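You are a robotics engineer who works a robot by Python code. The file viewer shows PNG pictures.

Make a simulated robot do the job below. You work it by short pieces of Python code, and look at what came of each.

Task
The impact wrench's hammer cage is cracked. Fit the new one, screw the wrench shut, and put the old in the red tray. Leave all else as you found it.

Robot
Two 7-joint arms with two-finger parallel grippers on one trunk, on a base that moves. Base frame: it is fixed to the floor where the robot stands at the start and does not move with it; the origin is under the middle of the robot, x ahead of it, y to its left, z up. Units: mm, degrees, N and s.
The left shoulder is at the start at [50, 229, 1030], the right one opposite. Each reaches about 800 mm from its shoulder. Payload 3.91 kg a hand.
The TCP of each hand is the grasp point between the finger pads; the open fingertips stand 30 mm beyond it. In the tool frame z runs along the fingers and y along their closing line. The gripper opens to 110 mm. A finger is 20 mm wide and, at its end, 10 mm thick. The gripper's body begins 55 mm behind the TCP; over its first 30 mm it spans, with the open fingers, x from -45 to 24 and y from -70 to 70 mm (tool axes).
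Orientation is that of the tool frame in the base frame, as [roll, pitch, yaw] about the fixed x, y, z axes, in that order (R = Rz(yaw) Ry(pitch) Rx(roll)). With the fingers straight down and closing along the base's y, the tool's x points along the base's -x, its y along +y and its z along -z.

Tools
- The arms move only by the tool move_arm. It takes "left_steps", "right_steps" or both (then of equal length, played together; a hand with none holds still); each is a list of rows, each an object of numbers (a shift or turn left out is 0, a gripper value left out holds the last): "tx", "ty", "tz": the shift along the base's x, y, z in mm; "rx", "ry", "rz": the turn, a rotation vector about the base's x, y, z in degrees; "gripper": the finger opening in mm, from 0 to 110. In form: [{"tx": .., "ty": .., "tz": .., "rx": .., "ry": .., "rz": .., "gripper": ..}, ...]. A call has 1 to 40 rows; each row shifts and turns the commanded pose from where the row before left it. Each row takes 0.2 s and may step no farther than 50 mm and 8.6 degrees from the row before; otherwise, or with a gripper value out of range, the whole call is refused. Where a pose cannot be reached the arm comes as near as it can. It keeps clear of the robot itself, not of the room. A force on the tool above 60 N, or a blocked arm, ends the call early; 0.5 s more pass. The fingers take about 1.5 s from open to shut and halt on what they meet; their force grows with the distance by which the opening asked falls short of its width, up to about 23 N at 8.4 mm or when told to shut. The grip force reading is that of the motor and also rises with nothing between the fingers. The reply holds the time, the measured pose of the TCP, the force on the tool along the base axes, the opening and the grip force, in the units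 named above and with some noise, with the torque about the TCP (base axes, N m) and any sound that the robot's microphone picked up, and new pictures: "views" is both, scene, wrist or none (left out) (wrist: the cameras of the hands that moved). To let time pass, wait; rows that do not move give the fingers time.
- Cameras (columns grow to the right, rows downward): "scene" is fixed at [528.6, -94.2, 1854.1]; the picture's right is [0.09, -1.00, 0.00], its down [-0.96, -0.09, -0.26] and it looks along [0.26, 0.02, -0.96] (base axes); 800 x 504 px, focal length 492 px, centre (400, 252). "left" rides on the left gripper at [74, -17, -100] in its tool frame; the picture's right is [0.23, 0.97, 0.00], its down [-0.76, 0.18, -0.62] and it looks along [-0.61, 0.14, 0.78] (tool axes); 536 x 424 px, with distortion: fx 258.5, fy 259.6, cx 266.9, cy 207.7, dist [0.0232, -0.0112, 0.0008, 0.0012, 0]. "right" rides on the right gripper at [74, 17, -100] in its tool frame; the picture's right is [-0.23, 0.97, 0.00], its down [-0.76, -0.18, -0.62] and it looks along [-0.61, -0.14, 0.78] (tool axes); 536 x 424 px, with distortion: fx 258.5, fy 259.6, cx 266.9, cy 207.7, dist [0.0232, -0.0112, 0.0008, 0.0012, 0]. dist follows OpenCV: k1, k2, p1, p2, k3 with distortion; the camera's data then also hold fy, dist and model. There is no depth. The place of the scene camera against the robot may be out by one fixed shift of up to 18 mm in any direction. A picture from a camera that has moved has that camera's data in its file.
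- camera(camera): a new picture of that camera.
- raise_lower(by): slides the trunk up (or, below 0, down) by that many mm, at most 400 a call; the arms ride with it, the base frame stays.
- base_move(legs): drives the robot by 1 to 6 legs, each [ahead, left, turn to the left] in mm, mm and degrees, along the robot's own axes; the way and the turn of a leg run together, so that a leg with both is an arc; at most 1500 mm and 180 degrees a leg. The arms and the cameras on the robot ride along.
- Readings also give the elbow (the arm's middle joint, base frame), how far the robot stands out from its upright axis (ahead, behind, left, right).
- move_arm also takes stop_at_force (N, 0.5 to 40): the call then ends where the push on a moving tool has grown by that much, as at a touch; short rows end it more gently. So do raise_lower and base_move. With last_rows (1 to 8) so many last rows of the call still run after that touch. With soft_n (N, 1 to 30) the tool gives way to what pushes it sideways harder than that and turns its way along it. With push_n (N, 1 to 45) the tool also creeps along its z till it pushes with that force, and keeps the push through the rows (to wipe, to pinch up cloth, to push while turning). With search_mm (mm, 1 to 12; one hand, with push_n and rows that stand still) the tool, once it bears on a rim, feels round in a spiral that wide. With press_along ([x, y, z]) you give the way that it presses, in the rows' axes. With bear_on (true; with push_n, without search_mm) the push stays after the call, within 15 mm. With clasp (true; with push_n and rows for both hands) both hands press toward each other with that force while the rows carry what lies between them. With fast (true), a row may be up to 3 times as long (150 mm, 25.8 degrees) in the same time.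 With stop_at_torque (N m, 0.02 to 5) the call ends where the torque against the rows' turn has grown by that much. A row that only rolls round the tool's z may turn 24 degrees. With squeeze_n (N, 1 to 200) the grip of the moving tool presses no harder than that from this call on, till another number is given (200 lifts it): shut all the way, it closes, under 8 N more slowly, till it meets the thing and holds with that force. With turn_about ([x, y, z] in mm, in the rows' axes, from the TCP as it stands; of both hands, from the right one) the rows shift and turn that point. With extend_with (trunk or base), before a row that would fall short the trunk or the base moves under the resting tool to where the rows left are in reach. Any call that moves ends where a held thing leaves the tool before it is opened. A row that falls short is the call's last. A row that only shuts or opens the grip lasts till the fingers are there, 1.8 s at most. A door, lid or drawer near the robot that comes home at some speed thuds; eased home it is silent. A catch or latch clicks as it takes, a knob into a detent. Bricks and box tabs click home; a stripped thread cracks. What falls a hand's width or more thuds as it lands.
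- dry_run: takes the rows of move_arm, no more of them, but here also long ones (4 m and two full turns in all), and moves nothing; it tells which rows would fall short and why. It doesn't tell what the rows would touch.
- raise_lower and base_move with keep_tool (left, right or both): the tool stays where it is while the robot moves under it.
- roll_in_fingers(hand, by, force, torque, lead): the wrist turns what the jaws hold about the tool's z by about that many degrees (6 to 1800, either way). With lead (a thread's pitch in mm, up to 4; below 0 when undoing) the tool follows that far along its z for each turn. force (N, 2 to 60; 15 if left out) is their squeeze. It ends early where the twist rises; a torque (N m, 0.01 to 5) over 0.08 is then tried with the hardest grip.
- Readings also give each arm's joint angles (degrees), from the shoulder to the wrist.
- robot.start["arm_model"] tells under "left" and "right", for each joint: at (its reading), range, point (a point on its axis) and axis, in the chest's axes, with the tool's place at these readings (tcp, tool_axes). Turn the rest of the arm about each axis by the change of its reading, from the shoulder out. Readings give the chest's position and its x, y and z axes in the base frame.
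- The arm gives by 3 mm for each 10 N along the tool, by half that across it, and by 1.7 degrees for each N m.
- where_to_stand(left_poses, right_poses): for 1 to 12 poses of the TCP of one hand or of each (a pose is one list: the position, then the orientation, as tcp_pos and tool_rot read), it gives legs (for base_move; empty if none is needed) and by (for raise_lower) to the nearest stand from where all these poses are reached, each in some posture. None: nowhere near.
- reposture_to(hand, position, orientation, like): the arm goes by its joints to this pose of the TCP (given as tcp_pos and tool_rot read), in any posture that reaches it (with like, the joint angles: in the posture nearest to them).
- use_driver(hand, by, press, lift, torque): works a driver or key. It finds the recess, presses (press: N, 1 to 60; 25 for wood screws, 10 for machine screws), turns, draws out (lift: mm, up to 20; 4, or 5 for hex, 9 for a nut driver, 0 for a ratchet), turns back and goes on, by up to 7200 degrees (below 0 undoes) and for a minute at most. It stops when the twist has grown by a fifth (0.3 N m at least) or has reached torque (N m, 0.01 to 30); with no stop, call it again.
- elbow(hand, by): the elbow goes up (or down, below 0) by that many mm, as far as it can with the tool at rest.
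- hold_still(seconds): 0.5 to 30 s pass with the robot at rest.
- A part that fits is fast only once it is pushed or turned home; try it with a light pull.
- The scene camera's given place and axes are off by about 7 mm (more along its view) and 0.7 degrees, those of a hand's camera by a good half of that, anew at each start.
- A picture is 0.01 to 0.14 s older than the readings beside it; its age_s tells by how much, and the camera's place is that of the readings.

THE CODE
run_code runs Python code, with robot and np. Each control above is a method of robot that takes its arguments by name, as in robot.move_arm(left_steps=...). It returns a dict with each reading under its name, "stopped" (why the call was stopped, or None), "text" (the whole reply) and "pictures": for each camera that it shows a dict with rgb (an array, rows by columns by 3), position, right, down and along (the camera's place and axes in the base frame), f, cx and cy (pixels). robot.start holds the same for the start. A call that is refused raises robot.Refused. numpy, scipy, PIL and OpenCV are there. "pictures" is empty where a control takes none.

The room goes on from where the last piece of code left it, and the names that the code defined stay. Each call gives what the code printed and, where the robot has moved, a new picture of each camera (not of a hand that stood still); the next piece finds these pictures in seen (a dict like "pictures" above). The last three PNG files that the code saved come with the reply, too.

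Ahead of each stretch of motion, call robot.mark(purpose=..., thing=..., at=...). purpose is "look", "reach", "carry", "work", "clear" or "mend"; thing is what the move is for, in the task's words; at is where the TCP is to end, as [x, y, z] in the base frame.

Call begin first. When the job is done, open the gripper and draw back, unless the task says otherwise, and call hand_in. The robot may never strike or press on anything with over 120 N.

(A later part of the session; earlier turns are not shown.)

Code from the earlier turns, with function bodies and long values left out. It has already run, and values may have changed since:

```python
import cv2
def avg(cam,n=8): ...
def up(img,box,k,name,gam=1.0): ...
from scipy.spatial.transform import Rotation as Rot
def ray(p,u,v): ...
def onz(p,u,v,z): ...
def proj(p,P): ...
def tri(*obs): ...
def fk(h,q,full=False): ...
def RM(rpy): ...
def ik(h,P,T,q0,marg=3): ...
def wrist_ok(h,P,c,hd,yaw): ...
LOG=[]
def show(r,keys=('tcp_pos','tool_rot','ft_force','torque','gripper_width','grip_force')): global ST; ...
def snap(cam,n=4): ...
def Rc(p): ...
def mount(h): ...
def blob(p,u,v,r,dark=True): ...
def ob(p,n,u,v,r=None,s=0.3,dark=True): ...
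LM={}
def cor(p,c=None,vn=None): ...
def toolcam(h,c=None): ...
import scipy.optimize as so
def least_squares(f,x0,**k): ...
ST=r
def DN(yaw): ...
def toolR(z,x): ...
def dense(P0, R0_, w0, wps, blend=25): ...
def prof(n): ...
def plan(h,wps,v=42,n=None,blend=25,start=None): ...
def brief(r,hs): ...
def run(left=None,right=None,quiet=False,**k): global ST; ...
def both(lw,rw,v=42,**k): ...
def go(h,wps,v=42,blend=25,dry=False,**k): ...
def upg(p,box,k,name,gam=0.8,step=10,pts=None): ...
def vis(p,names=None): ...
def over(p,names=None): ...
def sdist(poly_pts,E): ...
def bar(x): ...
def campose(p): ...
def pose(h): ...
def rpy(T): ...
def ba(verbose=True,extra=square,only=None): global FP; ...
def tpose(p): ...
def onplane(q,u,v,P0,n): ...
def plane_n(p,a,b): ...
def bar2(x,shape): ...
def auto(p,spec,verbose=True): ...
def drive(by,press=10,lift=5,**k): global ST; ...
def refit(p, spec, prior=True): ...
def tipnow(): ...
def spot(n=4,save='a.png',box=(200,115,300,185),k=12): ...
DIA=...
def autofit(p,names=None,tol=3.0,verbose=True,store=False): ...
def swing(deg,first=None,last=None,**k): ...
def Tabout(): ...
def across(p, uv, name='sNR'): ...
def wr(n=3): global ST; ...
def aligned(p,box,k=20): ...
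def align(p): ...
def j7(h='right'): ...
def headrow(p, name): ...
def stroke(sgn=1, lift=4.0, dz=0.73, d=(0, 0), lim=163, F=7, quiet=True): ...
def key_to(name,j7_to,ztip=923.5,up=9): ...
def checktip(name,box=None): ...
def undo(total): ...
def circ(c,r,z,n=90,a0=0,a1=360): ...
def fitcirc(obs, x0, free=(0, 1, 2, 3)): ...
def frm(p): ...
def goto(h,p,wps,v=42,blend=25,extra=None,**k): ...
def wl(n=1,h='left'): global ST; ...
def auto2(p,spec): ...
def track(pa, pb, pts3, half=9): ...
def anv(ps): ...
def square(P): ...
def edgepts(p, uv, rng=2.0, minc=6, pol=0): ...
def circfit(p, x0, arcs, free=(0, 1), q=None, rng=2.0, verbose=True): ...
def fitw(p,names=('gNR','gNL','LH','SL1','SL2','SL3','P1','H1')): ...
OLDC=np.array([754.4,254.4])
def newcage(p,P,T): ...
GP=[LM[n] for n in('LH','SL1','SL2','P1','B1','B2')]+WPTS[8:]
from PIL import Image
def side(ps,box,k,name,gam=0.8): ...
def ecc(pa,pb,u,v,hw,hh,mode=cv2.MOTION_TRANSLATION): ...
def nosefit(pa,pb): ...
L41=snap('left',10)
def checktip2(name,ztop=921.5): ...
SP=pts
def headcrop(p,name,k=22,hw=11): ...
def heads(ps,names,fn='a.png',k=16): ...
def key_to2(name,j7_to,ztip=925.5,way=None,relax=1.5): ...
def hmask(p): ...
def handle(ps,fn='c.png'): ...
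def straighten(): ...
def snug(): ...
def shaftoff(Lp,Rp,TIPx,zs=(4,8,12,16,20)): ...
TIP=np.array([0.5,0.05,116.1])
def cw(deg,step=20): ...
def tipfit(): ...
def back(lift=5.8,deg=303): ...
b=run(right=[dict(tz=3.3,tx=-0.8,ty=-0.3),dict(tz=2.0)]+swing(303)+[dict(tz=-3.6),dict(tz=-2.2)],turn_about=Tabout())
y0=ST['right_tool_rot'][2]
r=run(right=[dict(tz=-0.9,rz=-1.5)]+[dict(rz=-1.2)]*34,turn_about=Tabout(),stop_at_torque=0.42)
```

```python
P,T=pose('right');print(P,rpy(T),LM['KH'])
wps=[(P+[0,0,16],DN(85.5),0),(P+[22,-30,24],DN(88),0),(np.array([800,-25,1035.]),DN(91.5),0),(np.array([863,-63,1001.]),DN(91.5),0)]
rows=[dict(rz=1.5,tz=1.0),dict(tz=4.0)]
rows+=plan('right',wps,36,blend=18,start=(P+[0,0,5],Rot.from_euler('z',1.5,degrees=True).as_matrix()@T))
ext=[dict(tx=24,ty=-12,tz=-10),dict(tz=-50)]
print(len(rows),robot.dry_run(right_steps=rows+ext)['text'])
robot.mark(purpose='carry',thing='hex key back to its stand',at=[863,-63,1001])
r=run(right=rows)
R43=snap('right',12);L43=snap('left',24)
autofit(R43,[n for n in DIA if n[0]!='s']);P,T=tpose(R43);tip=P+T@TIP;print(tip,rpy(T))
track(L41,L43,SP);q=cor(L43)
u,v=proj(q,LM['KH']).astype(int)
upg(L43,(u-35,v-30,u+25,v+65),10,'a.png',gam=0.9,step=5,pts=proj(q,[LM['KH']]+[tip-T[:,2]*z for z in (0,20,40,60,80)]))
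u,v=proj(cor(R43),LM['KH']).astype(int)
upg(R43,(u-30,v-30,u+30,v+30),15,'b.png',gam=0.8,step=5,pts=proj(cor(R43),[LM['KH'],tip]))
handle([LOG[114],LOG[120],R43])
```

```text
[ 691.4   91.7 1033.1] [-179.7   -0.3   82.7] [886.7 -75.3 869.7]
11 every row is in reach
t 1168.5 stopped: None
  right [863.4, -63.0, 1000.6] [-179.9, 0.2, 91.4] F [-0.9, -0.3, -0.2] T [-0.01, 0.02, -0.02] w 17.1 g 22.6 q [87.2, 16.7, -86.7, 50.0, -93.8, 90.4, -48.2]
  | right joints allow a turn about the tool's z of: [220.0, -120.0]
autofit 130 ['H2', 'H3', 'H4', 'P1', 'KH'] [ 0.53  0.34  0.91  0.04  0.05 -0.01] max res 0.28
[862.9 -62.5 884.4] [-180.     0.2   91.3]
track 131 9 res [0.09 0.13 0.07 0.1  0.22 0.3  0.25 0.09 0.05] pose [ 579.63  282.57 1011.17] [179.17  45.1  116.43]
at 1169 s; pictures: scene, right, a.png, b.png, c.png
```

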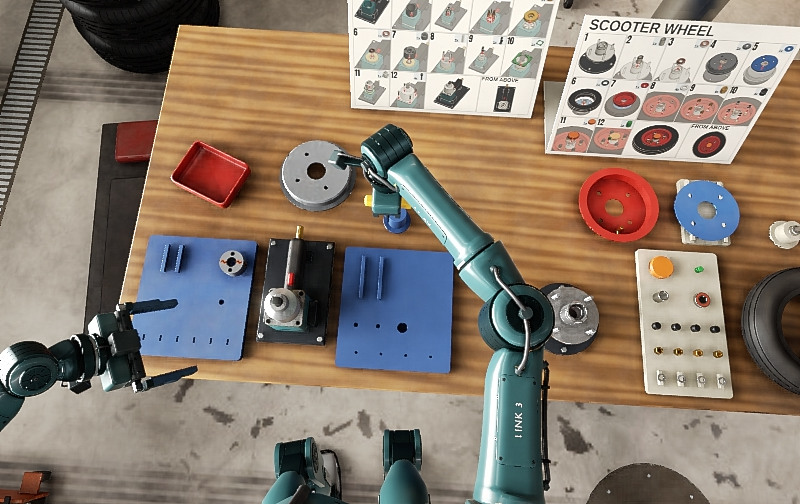

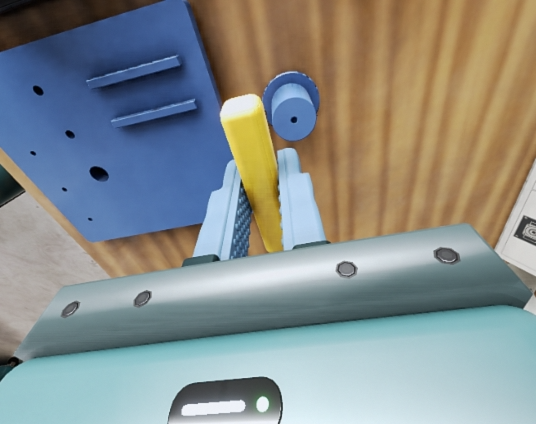

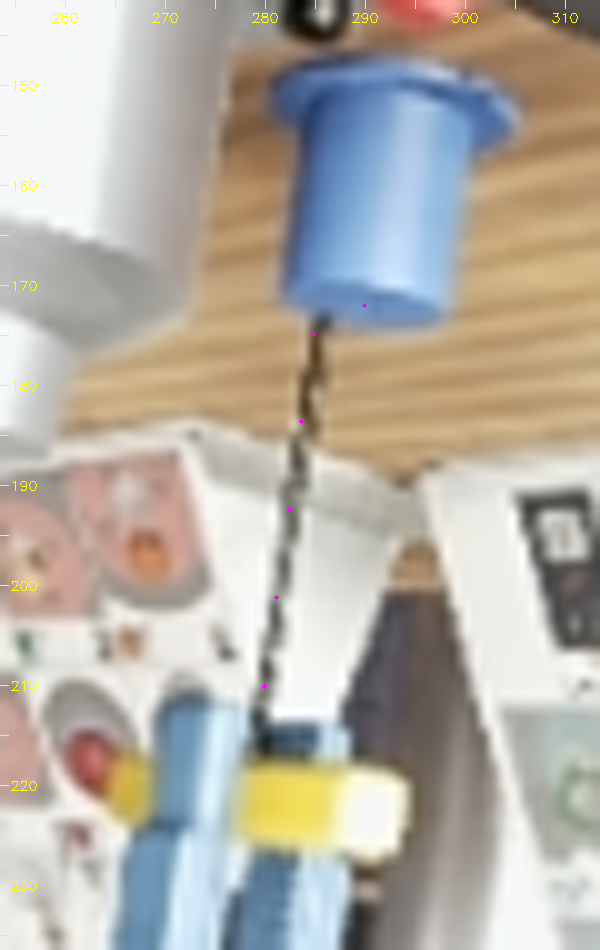

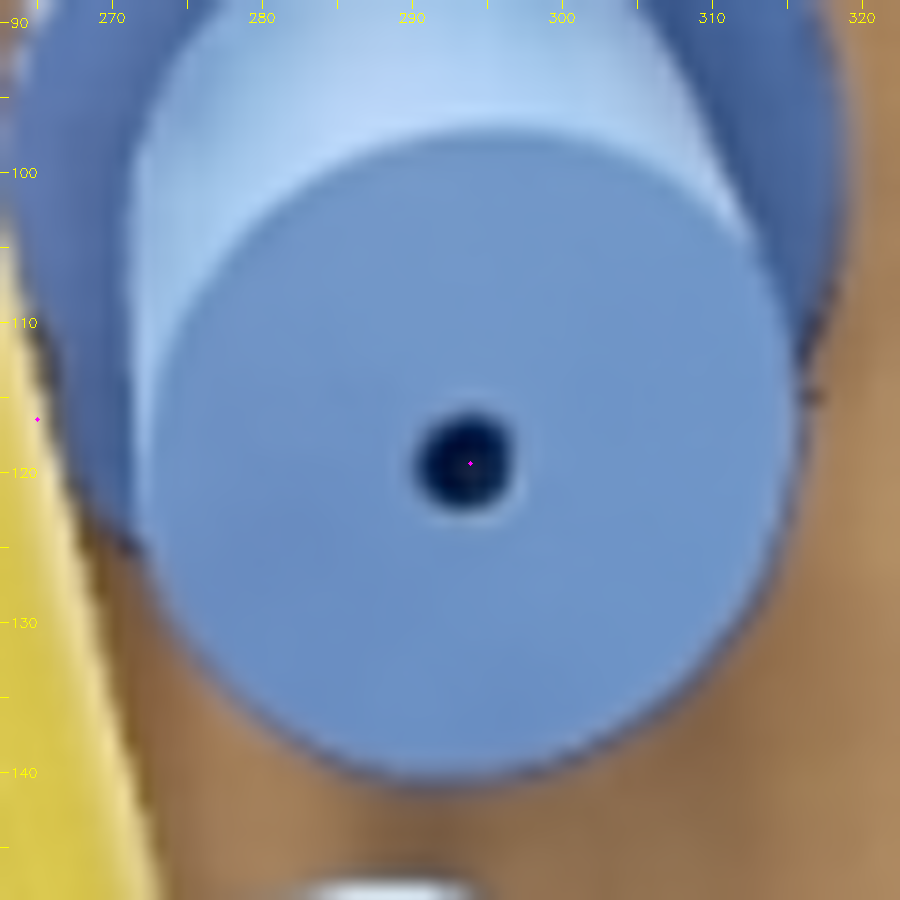

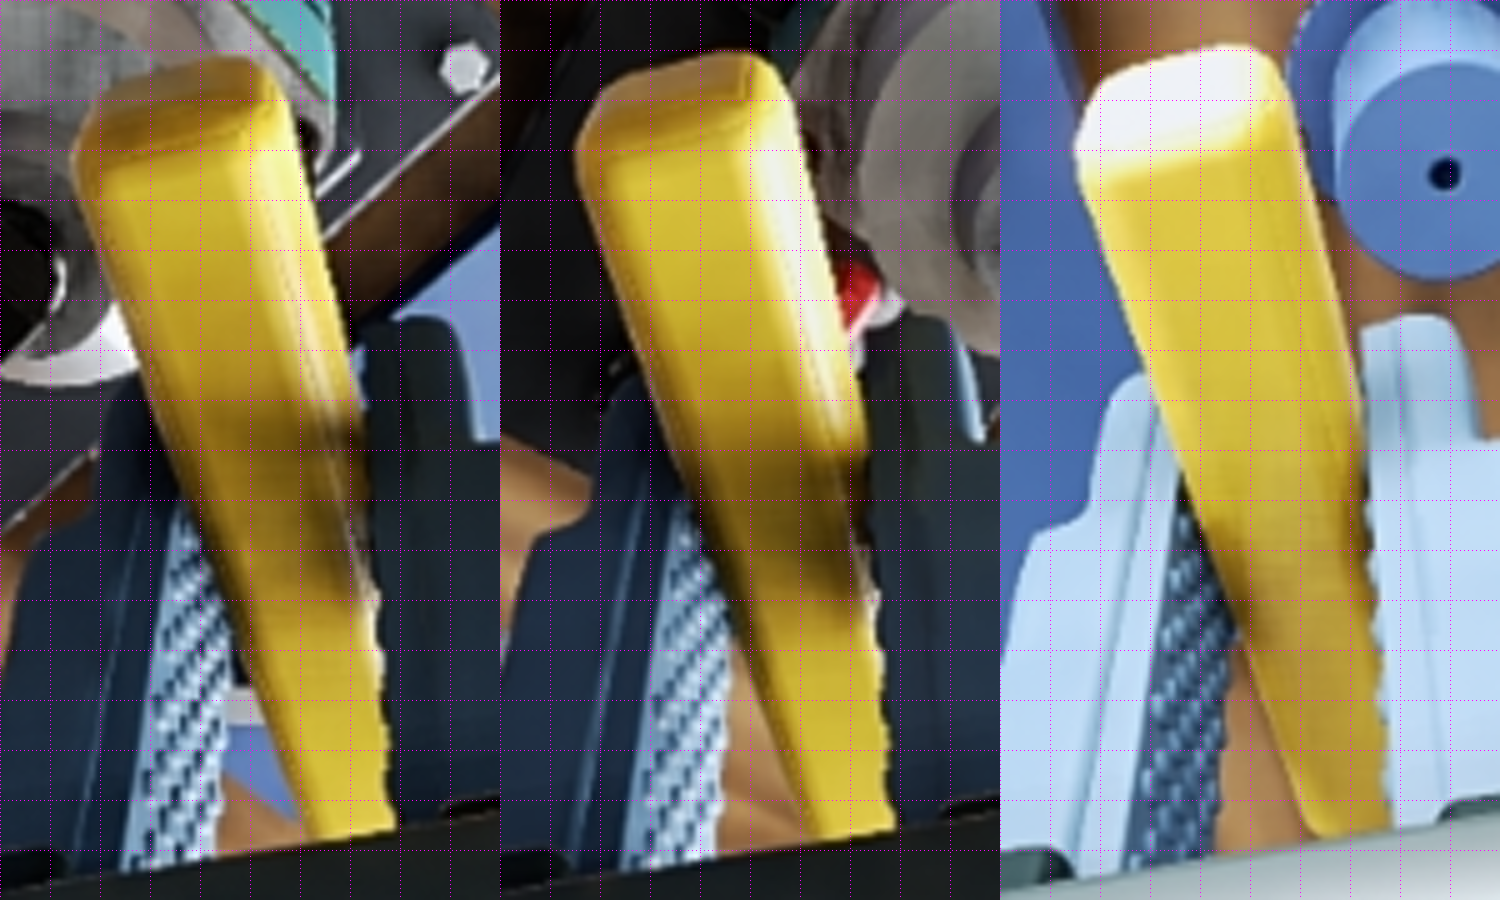

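```python
def warp_to(pb,pa,box):
    a=pa['rgb'][box[1]:box[3],box[0]:box[2]].mean(2).astype(np.float32);b=pb['rgb'].mean(2).astype(np.float32)
    w=np.array([[1,0,box[0]],[0,1,box[1]]],np.float32);cc,w=cv2.findTransformECC(a,b,w,cv2.MOTION_TRANSLATION,(3,100,1e-5),None,1)
    w[:,2]-=box[:2];return cv2.warpAffine(pb['rgb'].astype(np.float32),w,(536,424),flags=cv2.INTER_CUBIC|cv2.WARP_INVERSE_MAP)
def shaft(Lp,tip,T,v0,v1,bg=None):
    bg=warp_to(bg or LOG[117],Lp,(292,140,330,212));q=cor(Lp)
    D=(bg-Lp['rgb']).mean(2)/(bg.mean(2)+1)
    zs=np.arange(-10,100,1.);U=proj(q,tip-zs[:,None]*T[:,2]);out=[]
    for v in range(v0,v1):
        u=np.interp(v,U[:,1],U[:,0]);i=np.arange(int(round(u))-3,int(round(u))+4);d=np.clip(D[v,i]-0.05,0,None)
        out.append((np.interp(v,U[:,1],zs),(d*i).sum()/max(d.sum(),1e-6)-u,d.sum()))
    out=np.array(out)
    with np.printoptions(precision=2,linewidth=200): print(out.T)
    ok=out[:,2]>0.5;c=np.polyfit(out[ok,0],out[ok,1],1)
    J=np.array([proj(q,tip+T[:,i])-proj(q,tip) for i in range(3)]);du=J[:,0]-J[:,1]*J[2,0]/J[2,1]
    with np.printoptions(precision=3): print('fit slope,offset',c,'du/dtool',du)
    Image.fromarray(cv2.resize(np.clip(128-D[150:225,265:305]*200,0,255).astype(np.uint8),None,fx=12,fy=12,interpolation=cv2.INTER_NEAREST)).save('d.png')
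shaft(L43,tip,T,168,210)
```

```text
[[-10.   -10.   -10.    -8.99  -6.67  -4.36  -2.05   0.26   2.56   4.87   7.17   9.47  11.77  14.06  16.36  18.65  20.94  23.23  25.51  27.8   30.08  32.36  34.64  36.91  39.18  41.45  43.72  45.99
   48.25  50.52  52.78  55.04  57.29  59.55  61.8   64.05  66.3   68.54  70.78  73.03  75.27  77.5 ]
 [ -1.94  -2.09  -1.8   -0.53   0.28   0.79   0.79   0.67   0.49   0.72   0.77   0.63   0.6    0.02   0.31   0.64   1.01   0.83   0.12   0.27   0.45   0.5    0.31   0.11   0.14   0.27   0.46   0.47
    0.38   0.12   0.27   0.41   0.44   0.36   0.05   0.24   0.45   0.32   0.29  -0.17   0.1    0.29]
 [  0.2    0.16   0.18   0.1    0.06   0.51   1.08   0.83   0.69   0.84   0.75   1.1    1.08   0.51   0.72   0.86   0.66   0.73   0.7    0.97   0.97   0.77   1.07   0.7    0.76   0.89   0.83   0.84
    0.64   0.78   0.9    0.82   0.79   0.63   0.71   0.85   0.93   0.96   0.92   0.58   0.9    1.01]]
fit slope,offset [-0.007  0.645] du/dtool [0.272 0.36  0.   ]
at 1169 s; pictures: d.png
```

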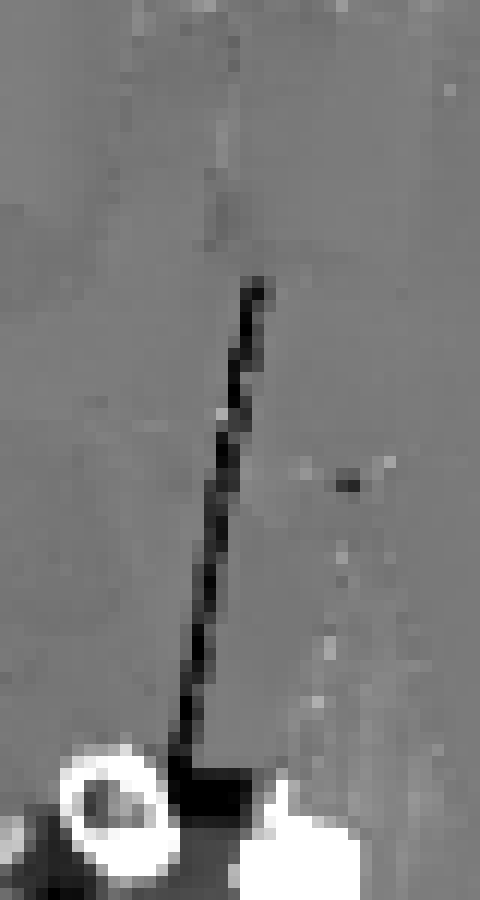

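```python
TIP=np.array([2.4,0.05,119.3]);P,T=tpose(R43);tip=P+T@TIP
KD=np.array([np.sin(np.radians(1.2)),0,np.cos(np.radians(1.2))])   # key's axis in the tool
lean=np.degrees(np.cross(T@KD,[0,0,-1]));d=np.r_[LM['KH'][:2],873.5]-tip;print(tip,d,lean)
robot.mark(purpose='carry',thing='hex key back to its stand',at=[886.7,-75.3,944])
fr=[(.3,.1),(.45,.3),(.25,.6)]
r=run(right=[dict(tx=d[0]*a,ty=d[1]*a,tz=d[2]*b,rx=lean[0]*a,ry=lean[1]*a) for a,b in fr],turn_about=(T@TIP).tolist())
R44=snap('right',12);L44=snap('left',24)
autofit(R44,[n for n in DIA if n[0]!='s' and n!='KH']);P,T=tpose(R44);tip=P+T@TIP;print(tip,rpy(T))
track(L41,L44,SP);q=cor(L44)
Tk=T.copy();Tk[:,2]=T@KD
shaft(L44,tip,Tk,172,204)
u,v=proj(q,LM['KH']).astype(int)
upg(L44,(u-20,v-12,u+20,v+45),16,'a.png',gam=0.9,step=5,pts=proj(q,[LM['KH']]+[tip-Tk[:,2]*z for z in (0,20,40,60,80)]))
u,v=proj(cor(R44),LM['KH']).astype(int)
upg(R44,(u-35,v-35,u+35,v+30),14,'b.png',gam=0.8,step=5,pts=proj(cor(R44),[LM['KH'],tip]+[LM['KH']+18.7*np.array([np.cos(a),np.sin(a),0]) for a in np.arange(0,6.28,.2)]))
```

```text
[862.9 -60.6 881.2] [ 23.9 -14.8  -7.7] [-1. -0. -0.]
t 1169.5 stopped: None
  right [887.3, -76.7, 991.9] [-179.9, 0.7, 91.3] F [-0.7, -0.6, -0.6] T [0.05, 0.01, 0.03] w 17.1 g 22.8 q [87.0, 12.7, -87.1, 38.0, -94.1, 89.6, -56.2]
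  | right joints allow a turn about the tool's z of: [230.0, -110.0]
autofit 132 ['H3', 'H4'] [ 0.31 -0.14 -0.33  0.01 -0.19  0.06] max res 0.07
[887.1 -75.7 874.3] [179.9   0.7  91.3]
track 133 9 res [0.17 0.09 0.1  0.07 0.26 0.45 0.26 0.1  0.09] pose [ 579.74  282.34 1011.05] [179.18  45.08 116.43]
[[-5.1  -2.69 -0.28  2.12  4.53  6.93  9.33 11.73 14.13 16.52 18.91 21.3  23.69 26.08 28.46 30.85 33.23 35.61 37.98 40.36 42.73 45.1  47.47 49.84 52.2  54.56 56.92 59.28 61.64 63.99 66.35 68.7 ]
 [ 0.02 -0.09  0.44  0.48  0.36  0.08  0.08  0.29  0.38  0.38  0.06 -0.26  0.08  0.34  0.64  0.5   0.59 -0.02  0.16  0.37  0.28  0.39  0.24  0.23  0.27  0.41  0.39  0.16  0.14  0.32  0.44  0.47]
 [ 0.01  0.04  0.91  0.91  1.2   0.76  0.72  0.82  0.78  0.99  0.76  0.52  0.81  0.92  0.72  0.76  0.76  0.76  0.9   0.86  1.08  0.83  0.59  0.83  0.79  0.71  0.86  0.51  0.72  0.83  0.65  0.72]]
fit slope,offset [0.001 0.26 ] du/dtool [0.267 0.341 0.   ]
at 1170 s; pictures: scene, right, d.png, a.png, b.png
```

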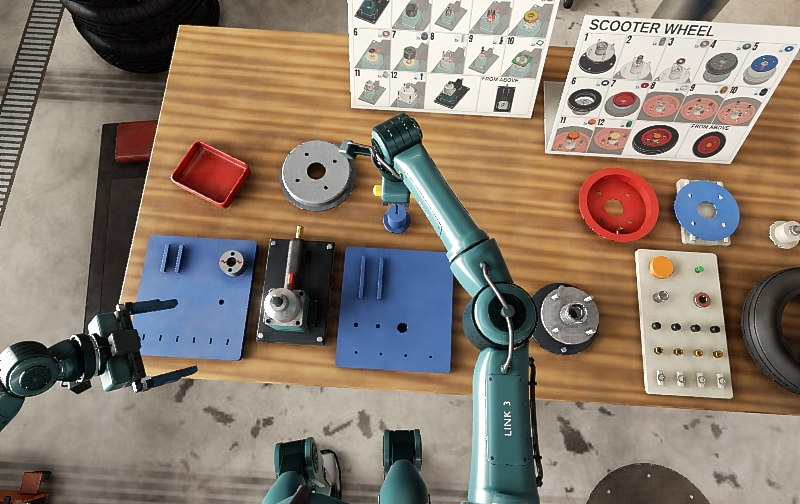

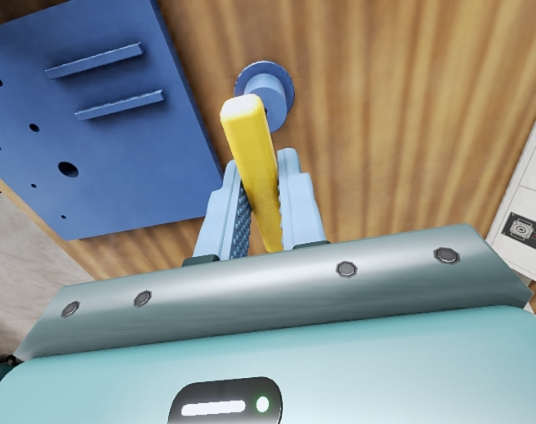

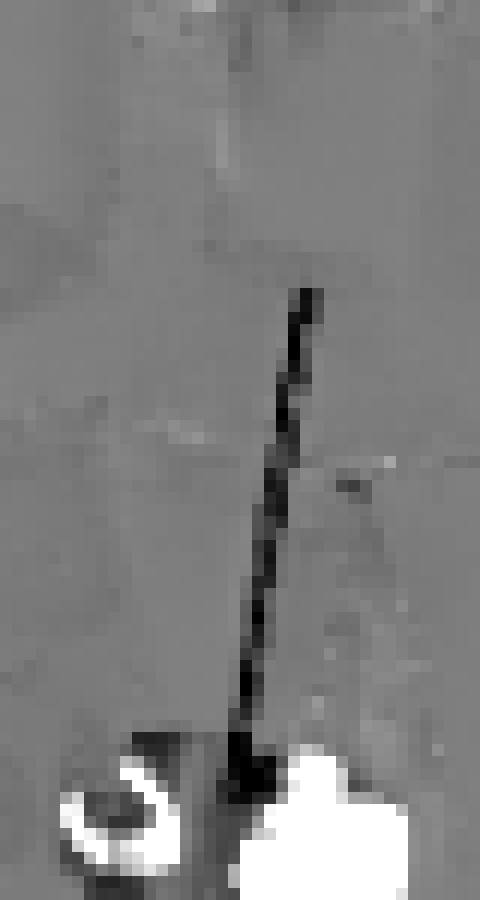

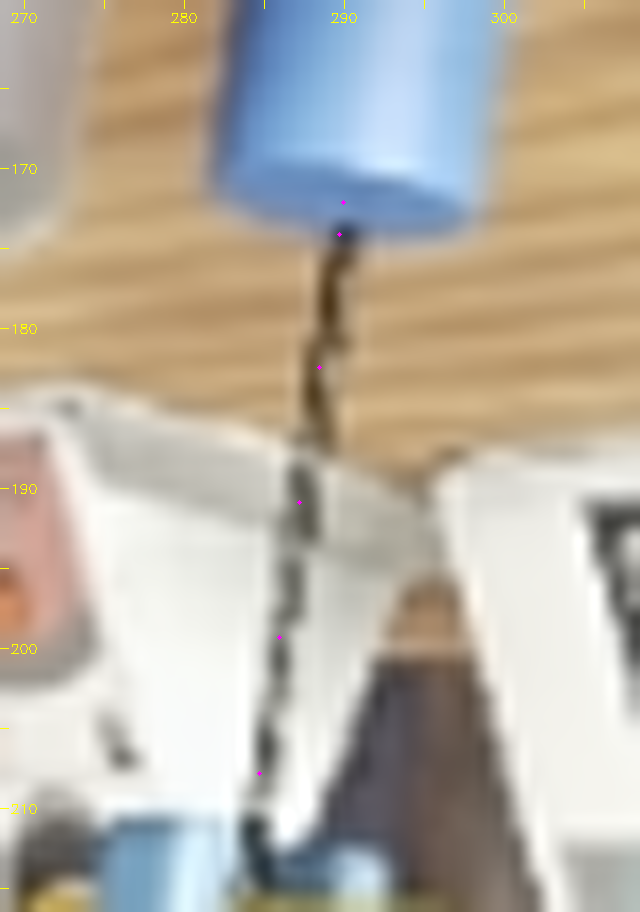

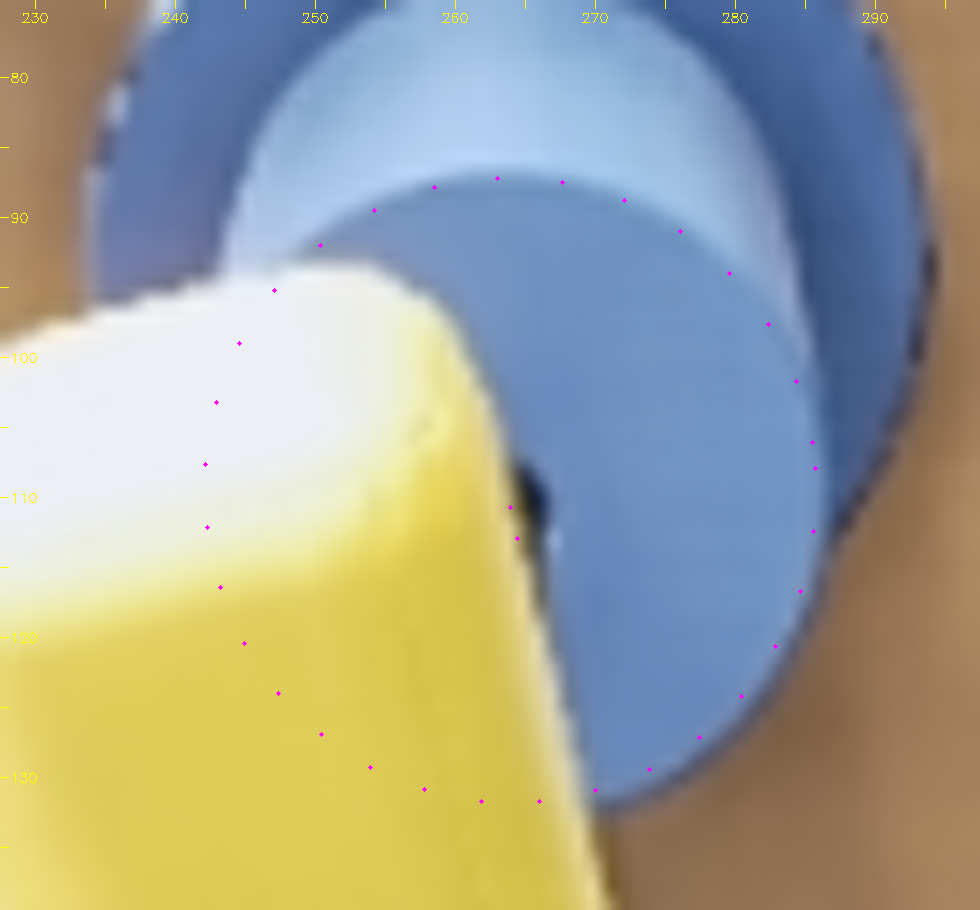

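```python
r=run(right=[dict(tx=-0.4,ty=-0.2,tz=-1.5),dict(tz=-2),dict(tz=-2),dict(tz=-3)]+[dict(tz=-5)]*9,stop_at_force=5)
wr(1)
L=snap('left',12);upg(L,(265,140,315,225),10,'a.png',gam=0.9,step=5)
```

```text
t 1171.0 stopped: stopped in row 5 (right hand): the force on the tool changed by as much as was asked; the commanded pose now lies on the row's line, as far along as the tool got
  right [886.0, -75.4, 989.6] [180.0, 0.7, 91.3] F [-0.1, -0.8, 1.2] T [-0.02, 0.0, 0.02] w 17.1 g 23.0 q [86.7, 12.9, -87.1, 38.5, -94.3, 89.2, -55.8]
  | right joints allow a turn about the tool's z of: [230.0, -110.0]
  | stopped in row 5 (right hand): the force on the tool changed by as much as was asked; the commanded pose now lies on the row's line, as far along as the tool got
meanF [ 0.03 -0.32  0.43] T [ 0.03  0.03 -0.02] sd [0. 0. 0.] [886.0, -75.5, 989.6]
at 1172 s; pictures: scene, right, a.png
```

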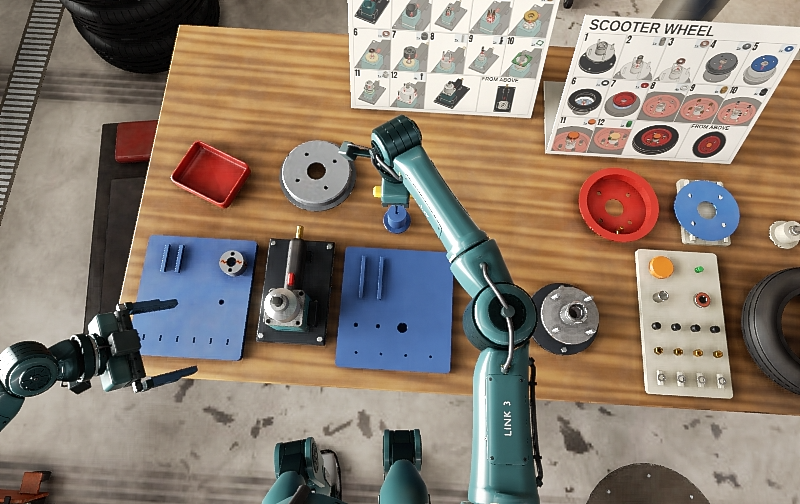

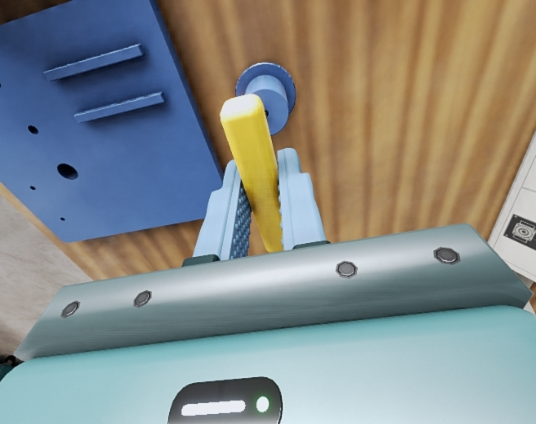

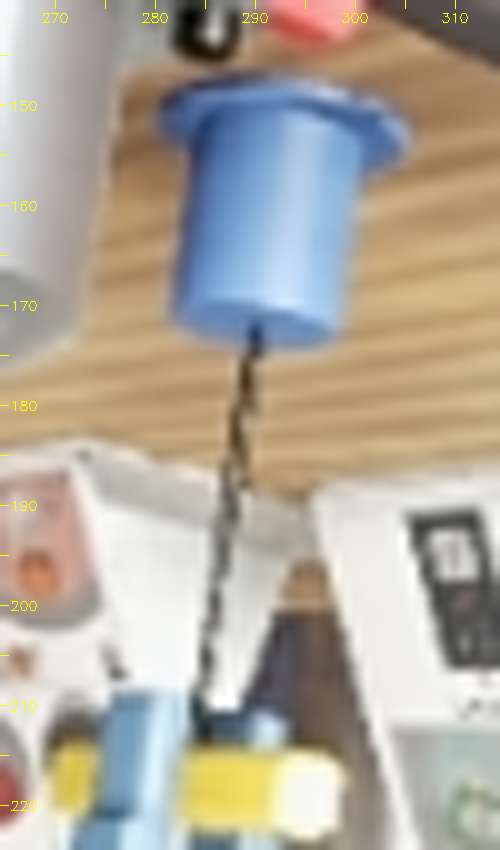

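```python
R45=snap('right',24);L45=snap('left',32)
track(R43,R45,[LM[n] for n in('H2','H3','H4','P1','BIG')]+GP[6:10]+[LM['KH']+[0,18.7,0],LM['KH']+[18.7,0,0],LM['KH']+[13,-13,0]])
P,T=tpose(R45);tip=P+T@TIP;print(tip)
track(L41,L45,SP);Tk=T.copy();Tk[:,2]=T@KD
shaft(L45,tip,Tk,170,202)
u,v=proj(cor(R45),LM['KH']).astype(int)
ring=lambda c,r:[c+r*np.array([np.cos(a),np.sin(a),0]) for a in np.arange(0,6.28,.3)]
upg(R45,(u-12,v-10,u+16,v+26),28,'b.png',gam=0.8,step=2,pts=proj(cor(R45),ring(LM['KH'],2.9)+[tip-Tk[:,2]*z+[2.1,0,0] for z in (0,5,10,15,20,25,30)]))
```

```text
track 135 9 res [0.09 0.03 0.23 0.49 0.2  0.13 0.15 0.77 0.81] pose [886.34 -75.59 989.31] [-179.93    0.63   91.35]
[886.2 -74.5 870. ]
track 136 9 res [0.17 0.13 0.09 0.06 0.22 0.5  0.25 0.09 0.08] pose [ 579.59  282.59 1011.09] [179.15  45.12 116.41]
[[-4.92 -2.51 -0.11  2.29  4.7   7.1   9.49 11.89 14.28 16.67 19.06 21.45 23.84 26.22 28.6  30.98 33.36 35.74 38.11 40.48 42.85 45.22 47.59 49.95 52.32 54.68 57.04 59.39 61.75 64.1  66.45 68.8 ]
 [-3.23 -0.99 -0.15  0.09  0.46  0.39 -0.11 -0.01  0.17  0.3   0.22 -0.14 -0.41 -0.12  0.15  0.31  0.13 -0.04  0.6   0.31  0.21  0.17  0.11 -0.09  0.19  0.25  0.22  0.11 -0.05 -0.05  0.14  0.25]
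 [ 0.03  0.12  0.54  0.89  0.84  0.95  0.74  0.82  0.86  0.73  0.99  0.71  0.6   0.78  0.83  0.88  0.85  0.55  1.51  1.08  0.82  1.02  0.82  0.61  0.93  0.86  0.78  0.72  0.42  0.71  0.83  0.75]]
fit slope,offset [0.001 0.09 ] du/dtool [ 0.267  0.342 -0.   ]
at 1172 s; pictures: d.png, b.png
```

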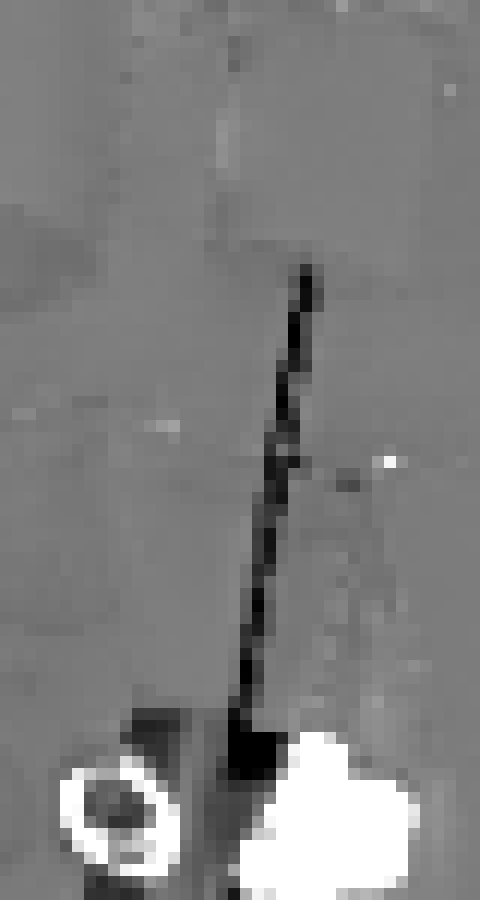

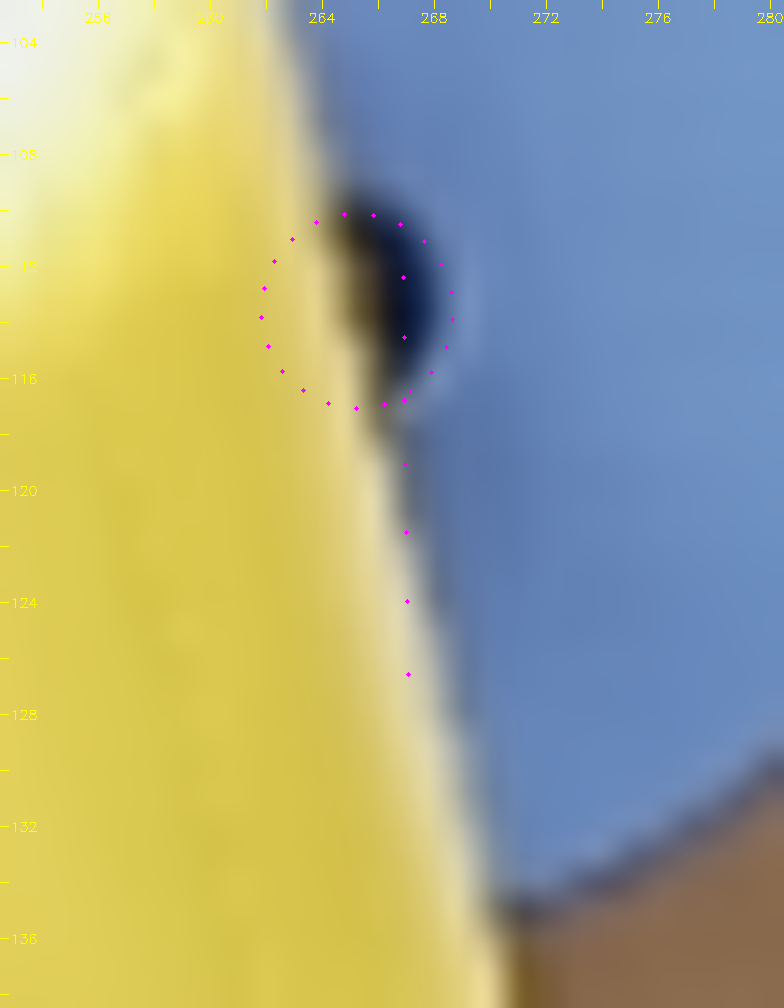

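```python
r=run(right=[dict(tx=0.75,ty=-1.0,tz=0.6),dict(tz=-1.0),dict(tz=-1.5),dict(tz=-2.5)]+[dict(tz=-5)]*8+[dict(tz=-2)]*4,stop_at_force=5)
wr(1)
L=snap('left',12);upg(L,(265,140,315,225),10,'a.png',gam=0.9,step=5)
```

```text
t 1175.1 stopped: stopped in row 16 (right hand): the force on the tool changed by as much as was asked; the commanded pose now lies on the row's line, as far along as the tool got
  right [886.9, -77.7, 943.4] [-180.0, 0.9, 91.3] F [1.1, 0.0, 1.4] T [-0.01, -0.02, 0.0] w 17.1 g 22.8 q [82.6, 11.4, -88.1, 35.3, -95.2, 84.8, -57.4]
  | right joints allow a turn about the tool's z of: [230.0, -110.0]
  | stopped in row 16 (right hand): the force on the tool changed by as much as was asked; the commanded pose now lies on the row's line, as far along as the tool got
meanF [0.03 0.36 0.71] T [0.01 0.04 0.02] sd [0. 0. 0.] [887.0, -77.8, 943.4]
at 1176 s; pictures: scene, right, a.png
```

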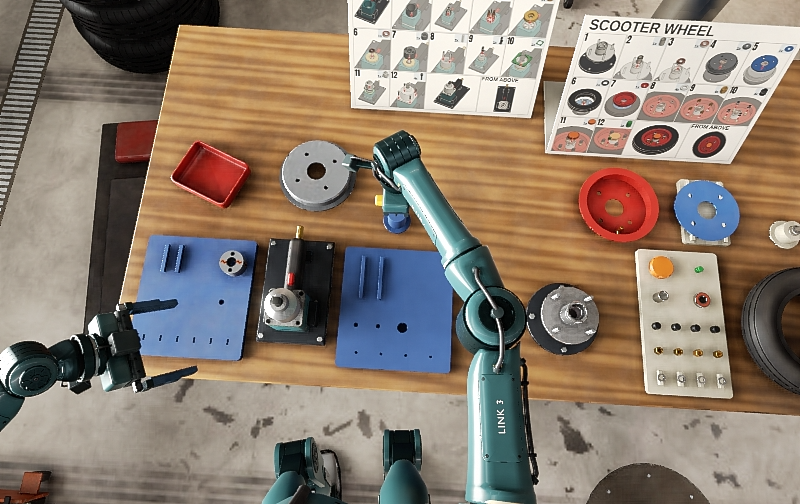

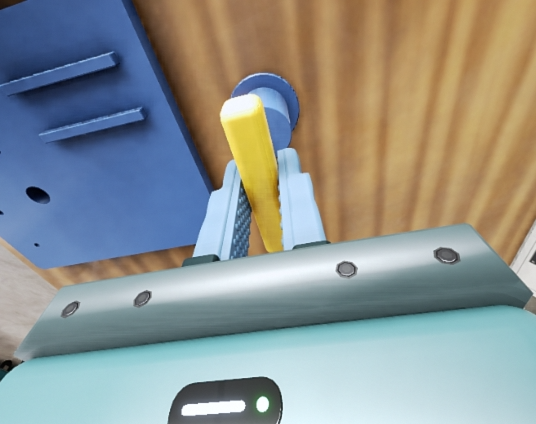

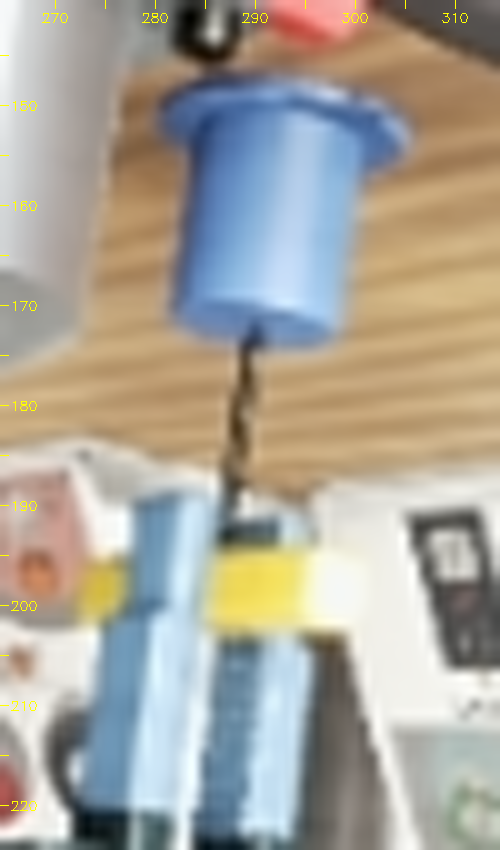

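```python
print([(i,LOG[i]['rot'][2]) for i in range(120,len(LOG)) if LOG[i]['cam']=='right'])
S=snap('scene',16)
upg(S,(160,130,265,220),10,'a.png',gam=0.8,step=5)
upg(LOG[125],(40,180,155,290),9,'b.png',gam=0.7,step=5)
Lq=snap('left',12);track(L41,Lq,SP)
upg(Lq,(370,30,536,170),6,'c.png',gam=0.8,step=10)
```

```text
[(120, np.float64(-133.2)), (123, np.float64(146.9)), (124, np.float64(-73.1)), (125, np.float64(-73.0)), (126, np.float64(-73.3)), (127, np.float64(-73.0)), (128, np.float64(119.7)), (129, np.float64(82.7)), (130, np.float64(91.4)), (132, np.float64(91.3)), (135, np.float64(91.3))]
track 139 9 res [0.19 0.13 0.1  0.04 0.1  0.45 0.25 0.13 0.08] pose [ 579.58  282.58 1011.18] [179.15  45.11 116.4 ]
at 1176 s; pictures: a.png, b.png, c.png
```

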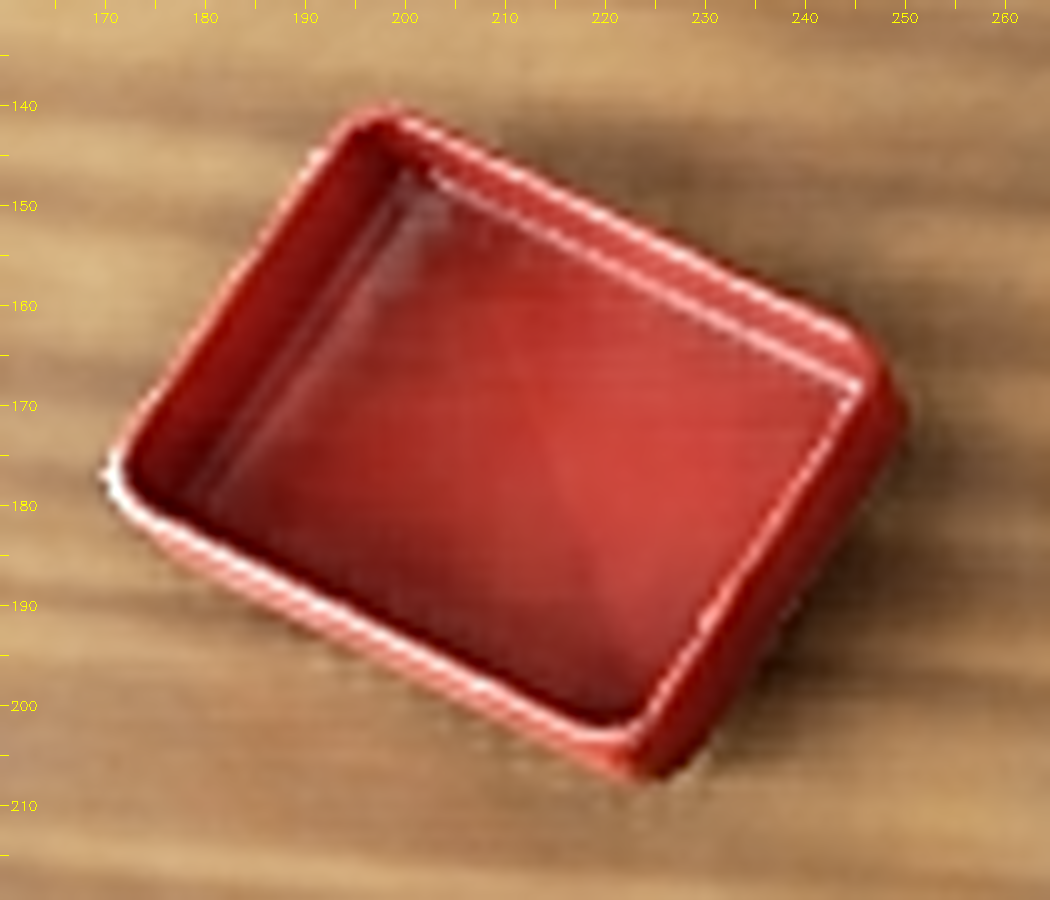

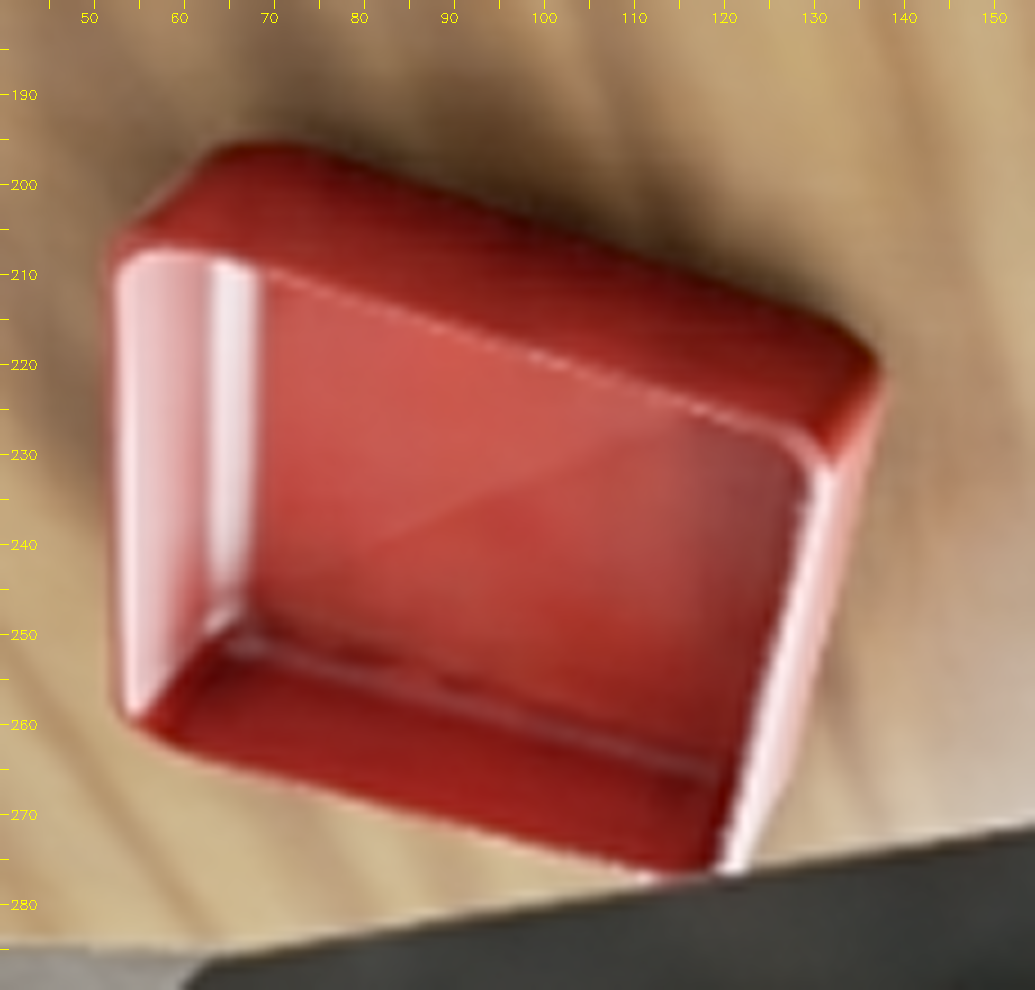

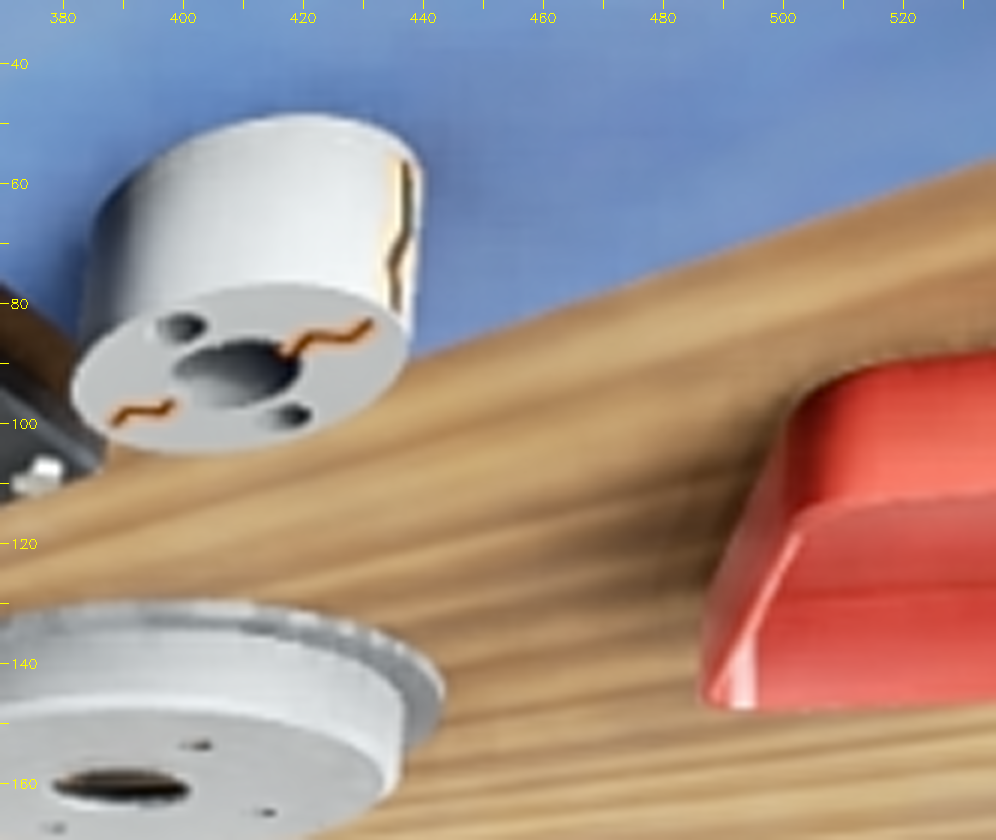

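```python
obs=[(cor(LOG[125]),'R',[(70,210.3),(100,219),(120,225.5)]),(cor(LOG[125]),'F',[(52.5,215),(52.5,235),(52.8,255)]),(cor(LOG[125]),'L',[(65,264.2),(90,271),(110,276.5)]),(cor(LOG[125]),'N',[(129.5,238),(125,255),(121,272)]),
(cor(Lq),'N',[(510,113.5),(535,111)]),(cor(Lq),'R',[(501,120.5),(493.5,134)]),(cor(Lq),'F',[(495,147),(530,146.6)])]
try: Sc=cor(S)
except Exception as e: Sc=S;print('raw scene')
obs2=[(Sc,'F',[(203,142.5),(220,150.8),(240,161)]),(Sc,'R',[(243,171),(235,184),(227,197)]),(Sc,'N',[(178,182.8),(195,191.8),(212,200.3)]),(Sc,'L',[(175,169),(183,156.5),(191,145)])]
def f(x,obs):
    cx,cy,a,hw,hl,z=x;ex=np.array([np.cos(np.radians(a)),np.sin(np.radians(a))]);ey=np.array([-ex[1],ex[0]]);e=[]
    for q,s,U in obs:
        for u,v in U:
            d=onz(q,u,v,z)[:2]-[cx,cy];e.append(dict(F=d@ex-hw,N=d@ex+hw,L=d@ey-hl,R=d@ey+hl)[s])
    return np.array(e)
x=so.least_squares(f,[945,350,-25,50,65,855],args=(obs,));print(x.x,x.fun.round(1));print(f(x.x,obs2).round(1))
TRAY=x.x
print('tray bottom edge z', onz(cor(Lq),530,88.5,820), 'cage top',onz(cor(Lq),409.5,91.7,863.9),OLDC)
print(robot.where_to_stand(left_poses=[[754.4,254.4,865,180,0,180],[TRAY[0],TRAY[1],852,180,0,157]])['text'])
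print(ST['text'])
```

```text
[954.6 341.1 -23.1  52.6  67.1 849.6] [ 0.8 -1.  -0.8  0.1  0.1 -0.4 -0.6 -0.   0.7  0.1  0.2 -0.5  0.4 -0.3
  0.4  0.5 -1.9  2.1]
[-0.2  0.4  0.2  2.9  1.5  0.3 -1.3 -1.6 -0.9  2.3  4.   4.3]
tray bottom edge z [892.  318.5 820. ] cage top [754.5 255.4 863.9] [754.4 254.4]
legs: [[0.0, 75.0, 0.0], [0.0, 0.0, -60.0]]
by: -100.0
clock: 1175.7
left_tcp_pos: [578.4, 283.5, 1012.1]
left_tool_rot: [179.2, 45.0, 116.3]
left_ft_force: [-0.6, -0.1, -0.3]
left_mean force: [0.01, -0.04, 0.1]
left_torque: [0.0, 0.03, -0.01]
left_gripper_width: 110.1
left_grip_force: 0.0
left_joint angles: [64.4, 82.3, -74.2, 120.5, 114.3, -48.6, -49.0]
left_elbow: [243.4, 523.8, 1184.8]
right_tcp_pos: [887.0, -77.8, 943.4]
right_tool_rot: [-179.9, 0.9, 91.3]
right_ft_force: [-0.7, 0.7, -0.1]
right_mean force: [0.03, 0.36, 0.71]
right_torque: [0.01, 0.04, 0.02]
right_gripper_width: 17.1
right_grip_force: 22.8
right_joint angles: [82.6, 11.5, -88.0, 35.3, -95.2, 84.8, -57.4]
right_elbow: [630.1, -224.6, 1168.5]
trunk travel left (down, up): [-424.0, 79.0]
robot x, y, heading: [229.9, -18.2, 9.5]
stands out: [695.0, 295.0, 597.0, 331.0]
chest position: [232.5, -18.6, 1204.4]
chest axes: [[0.9851, 0.1721, 0.0], [-0.1721, 0.9851, 0.0], [0.0, 0.0, 1.0]]
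at 1176 s; pictures: scene
```

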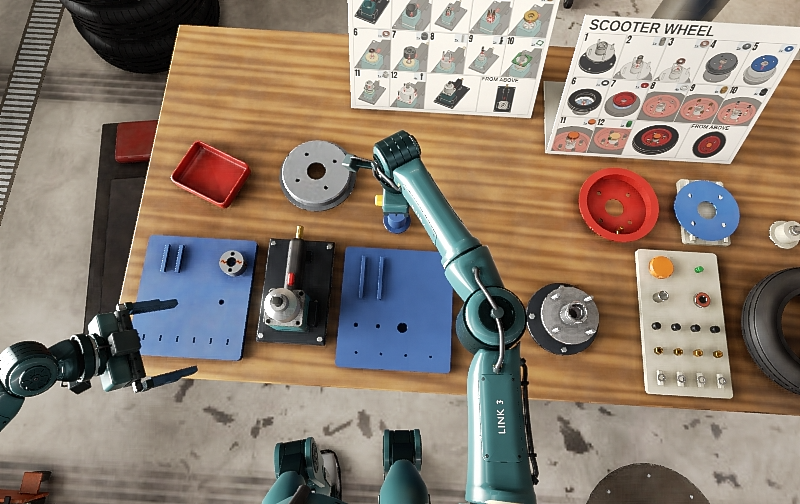

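```python
for th in (25,30,35,40):
    Rg=RM([180,th,182]);z=Rg[:,2];s=18
    zt=835.9+2.5+30*np.cos(np.radians(th))+10*np.sin(np.radians(th))
    G=np.r_[np.array([754.4,254.6])-s*z[:2],zt];D=np.r_[TRAY[:2]-s*z[:2],zt-14]
    wps=[(G-55*z,Rg,76),(G,Rg,76),(G+[0,0,35],Rg,76),(D+[0,0,49],Rg,76),(D-[0,0,3],Rg,76),(D-70*z+[0,0,10],Rg,76)]
    rows=plan('left',wps,42,blend=5,start=frm(Lq))
    print(th,G,D,len(rows),robot.dry_run(left_steps=rows)['text'][:400])
```

```text
25 [746.8 254.3 869.8] [947.  340.8 855.8] 22 left hand would fall short: row 17, 18, 19 (row 17: the arm is stretched; short by 7.0 mm and 0.0 degrees; the last pose is in reach with the trunk moved by -50.0 mm; with extend_with the robot looks for a place from which the rows are in reach)
30 [745.4 254.3 869.4] [945.6 340.7 855.4] 22 left hand would fall short: row 18, 19 (row 18: the arm is stretched; short by 26.0 mm and 0.0 degrees; another posture of the arm reaches the last pose; with extend_with the robot looks for a place from which the rows are in reach)
35 [744.1 254.2 868.7] [944.3 340.7 854.7] 22 left hand would fall short: row 18, 19 (row 18: the arm is stretched; short by 14.0 mm and 0.0 degrees; another posture of the arm reaches the last pose; with extend_with the robot looks for a place from which the rows are in reach)
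40 [742.8 254.2 867.8] [943.  340.6 853.8] 22 left hand would fall short: row 19 (row 19: the arm is stretched; short by 30.0 mm and 0.0 degrees; another posture of the arm reaches the last pose; with extend_with the robot looks for a place from which the rows are in reach)
at 1176 s; pictures: scene
```

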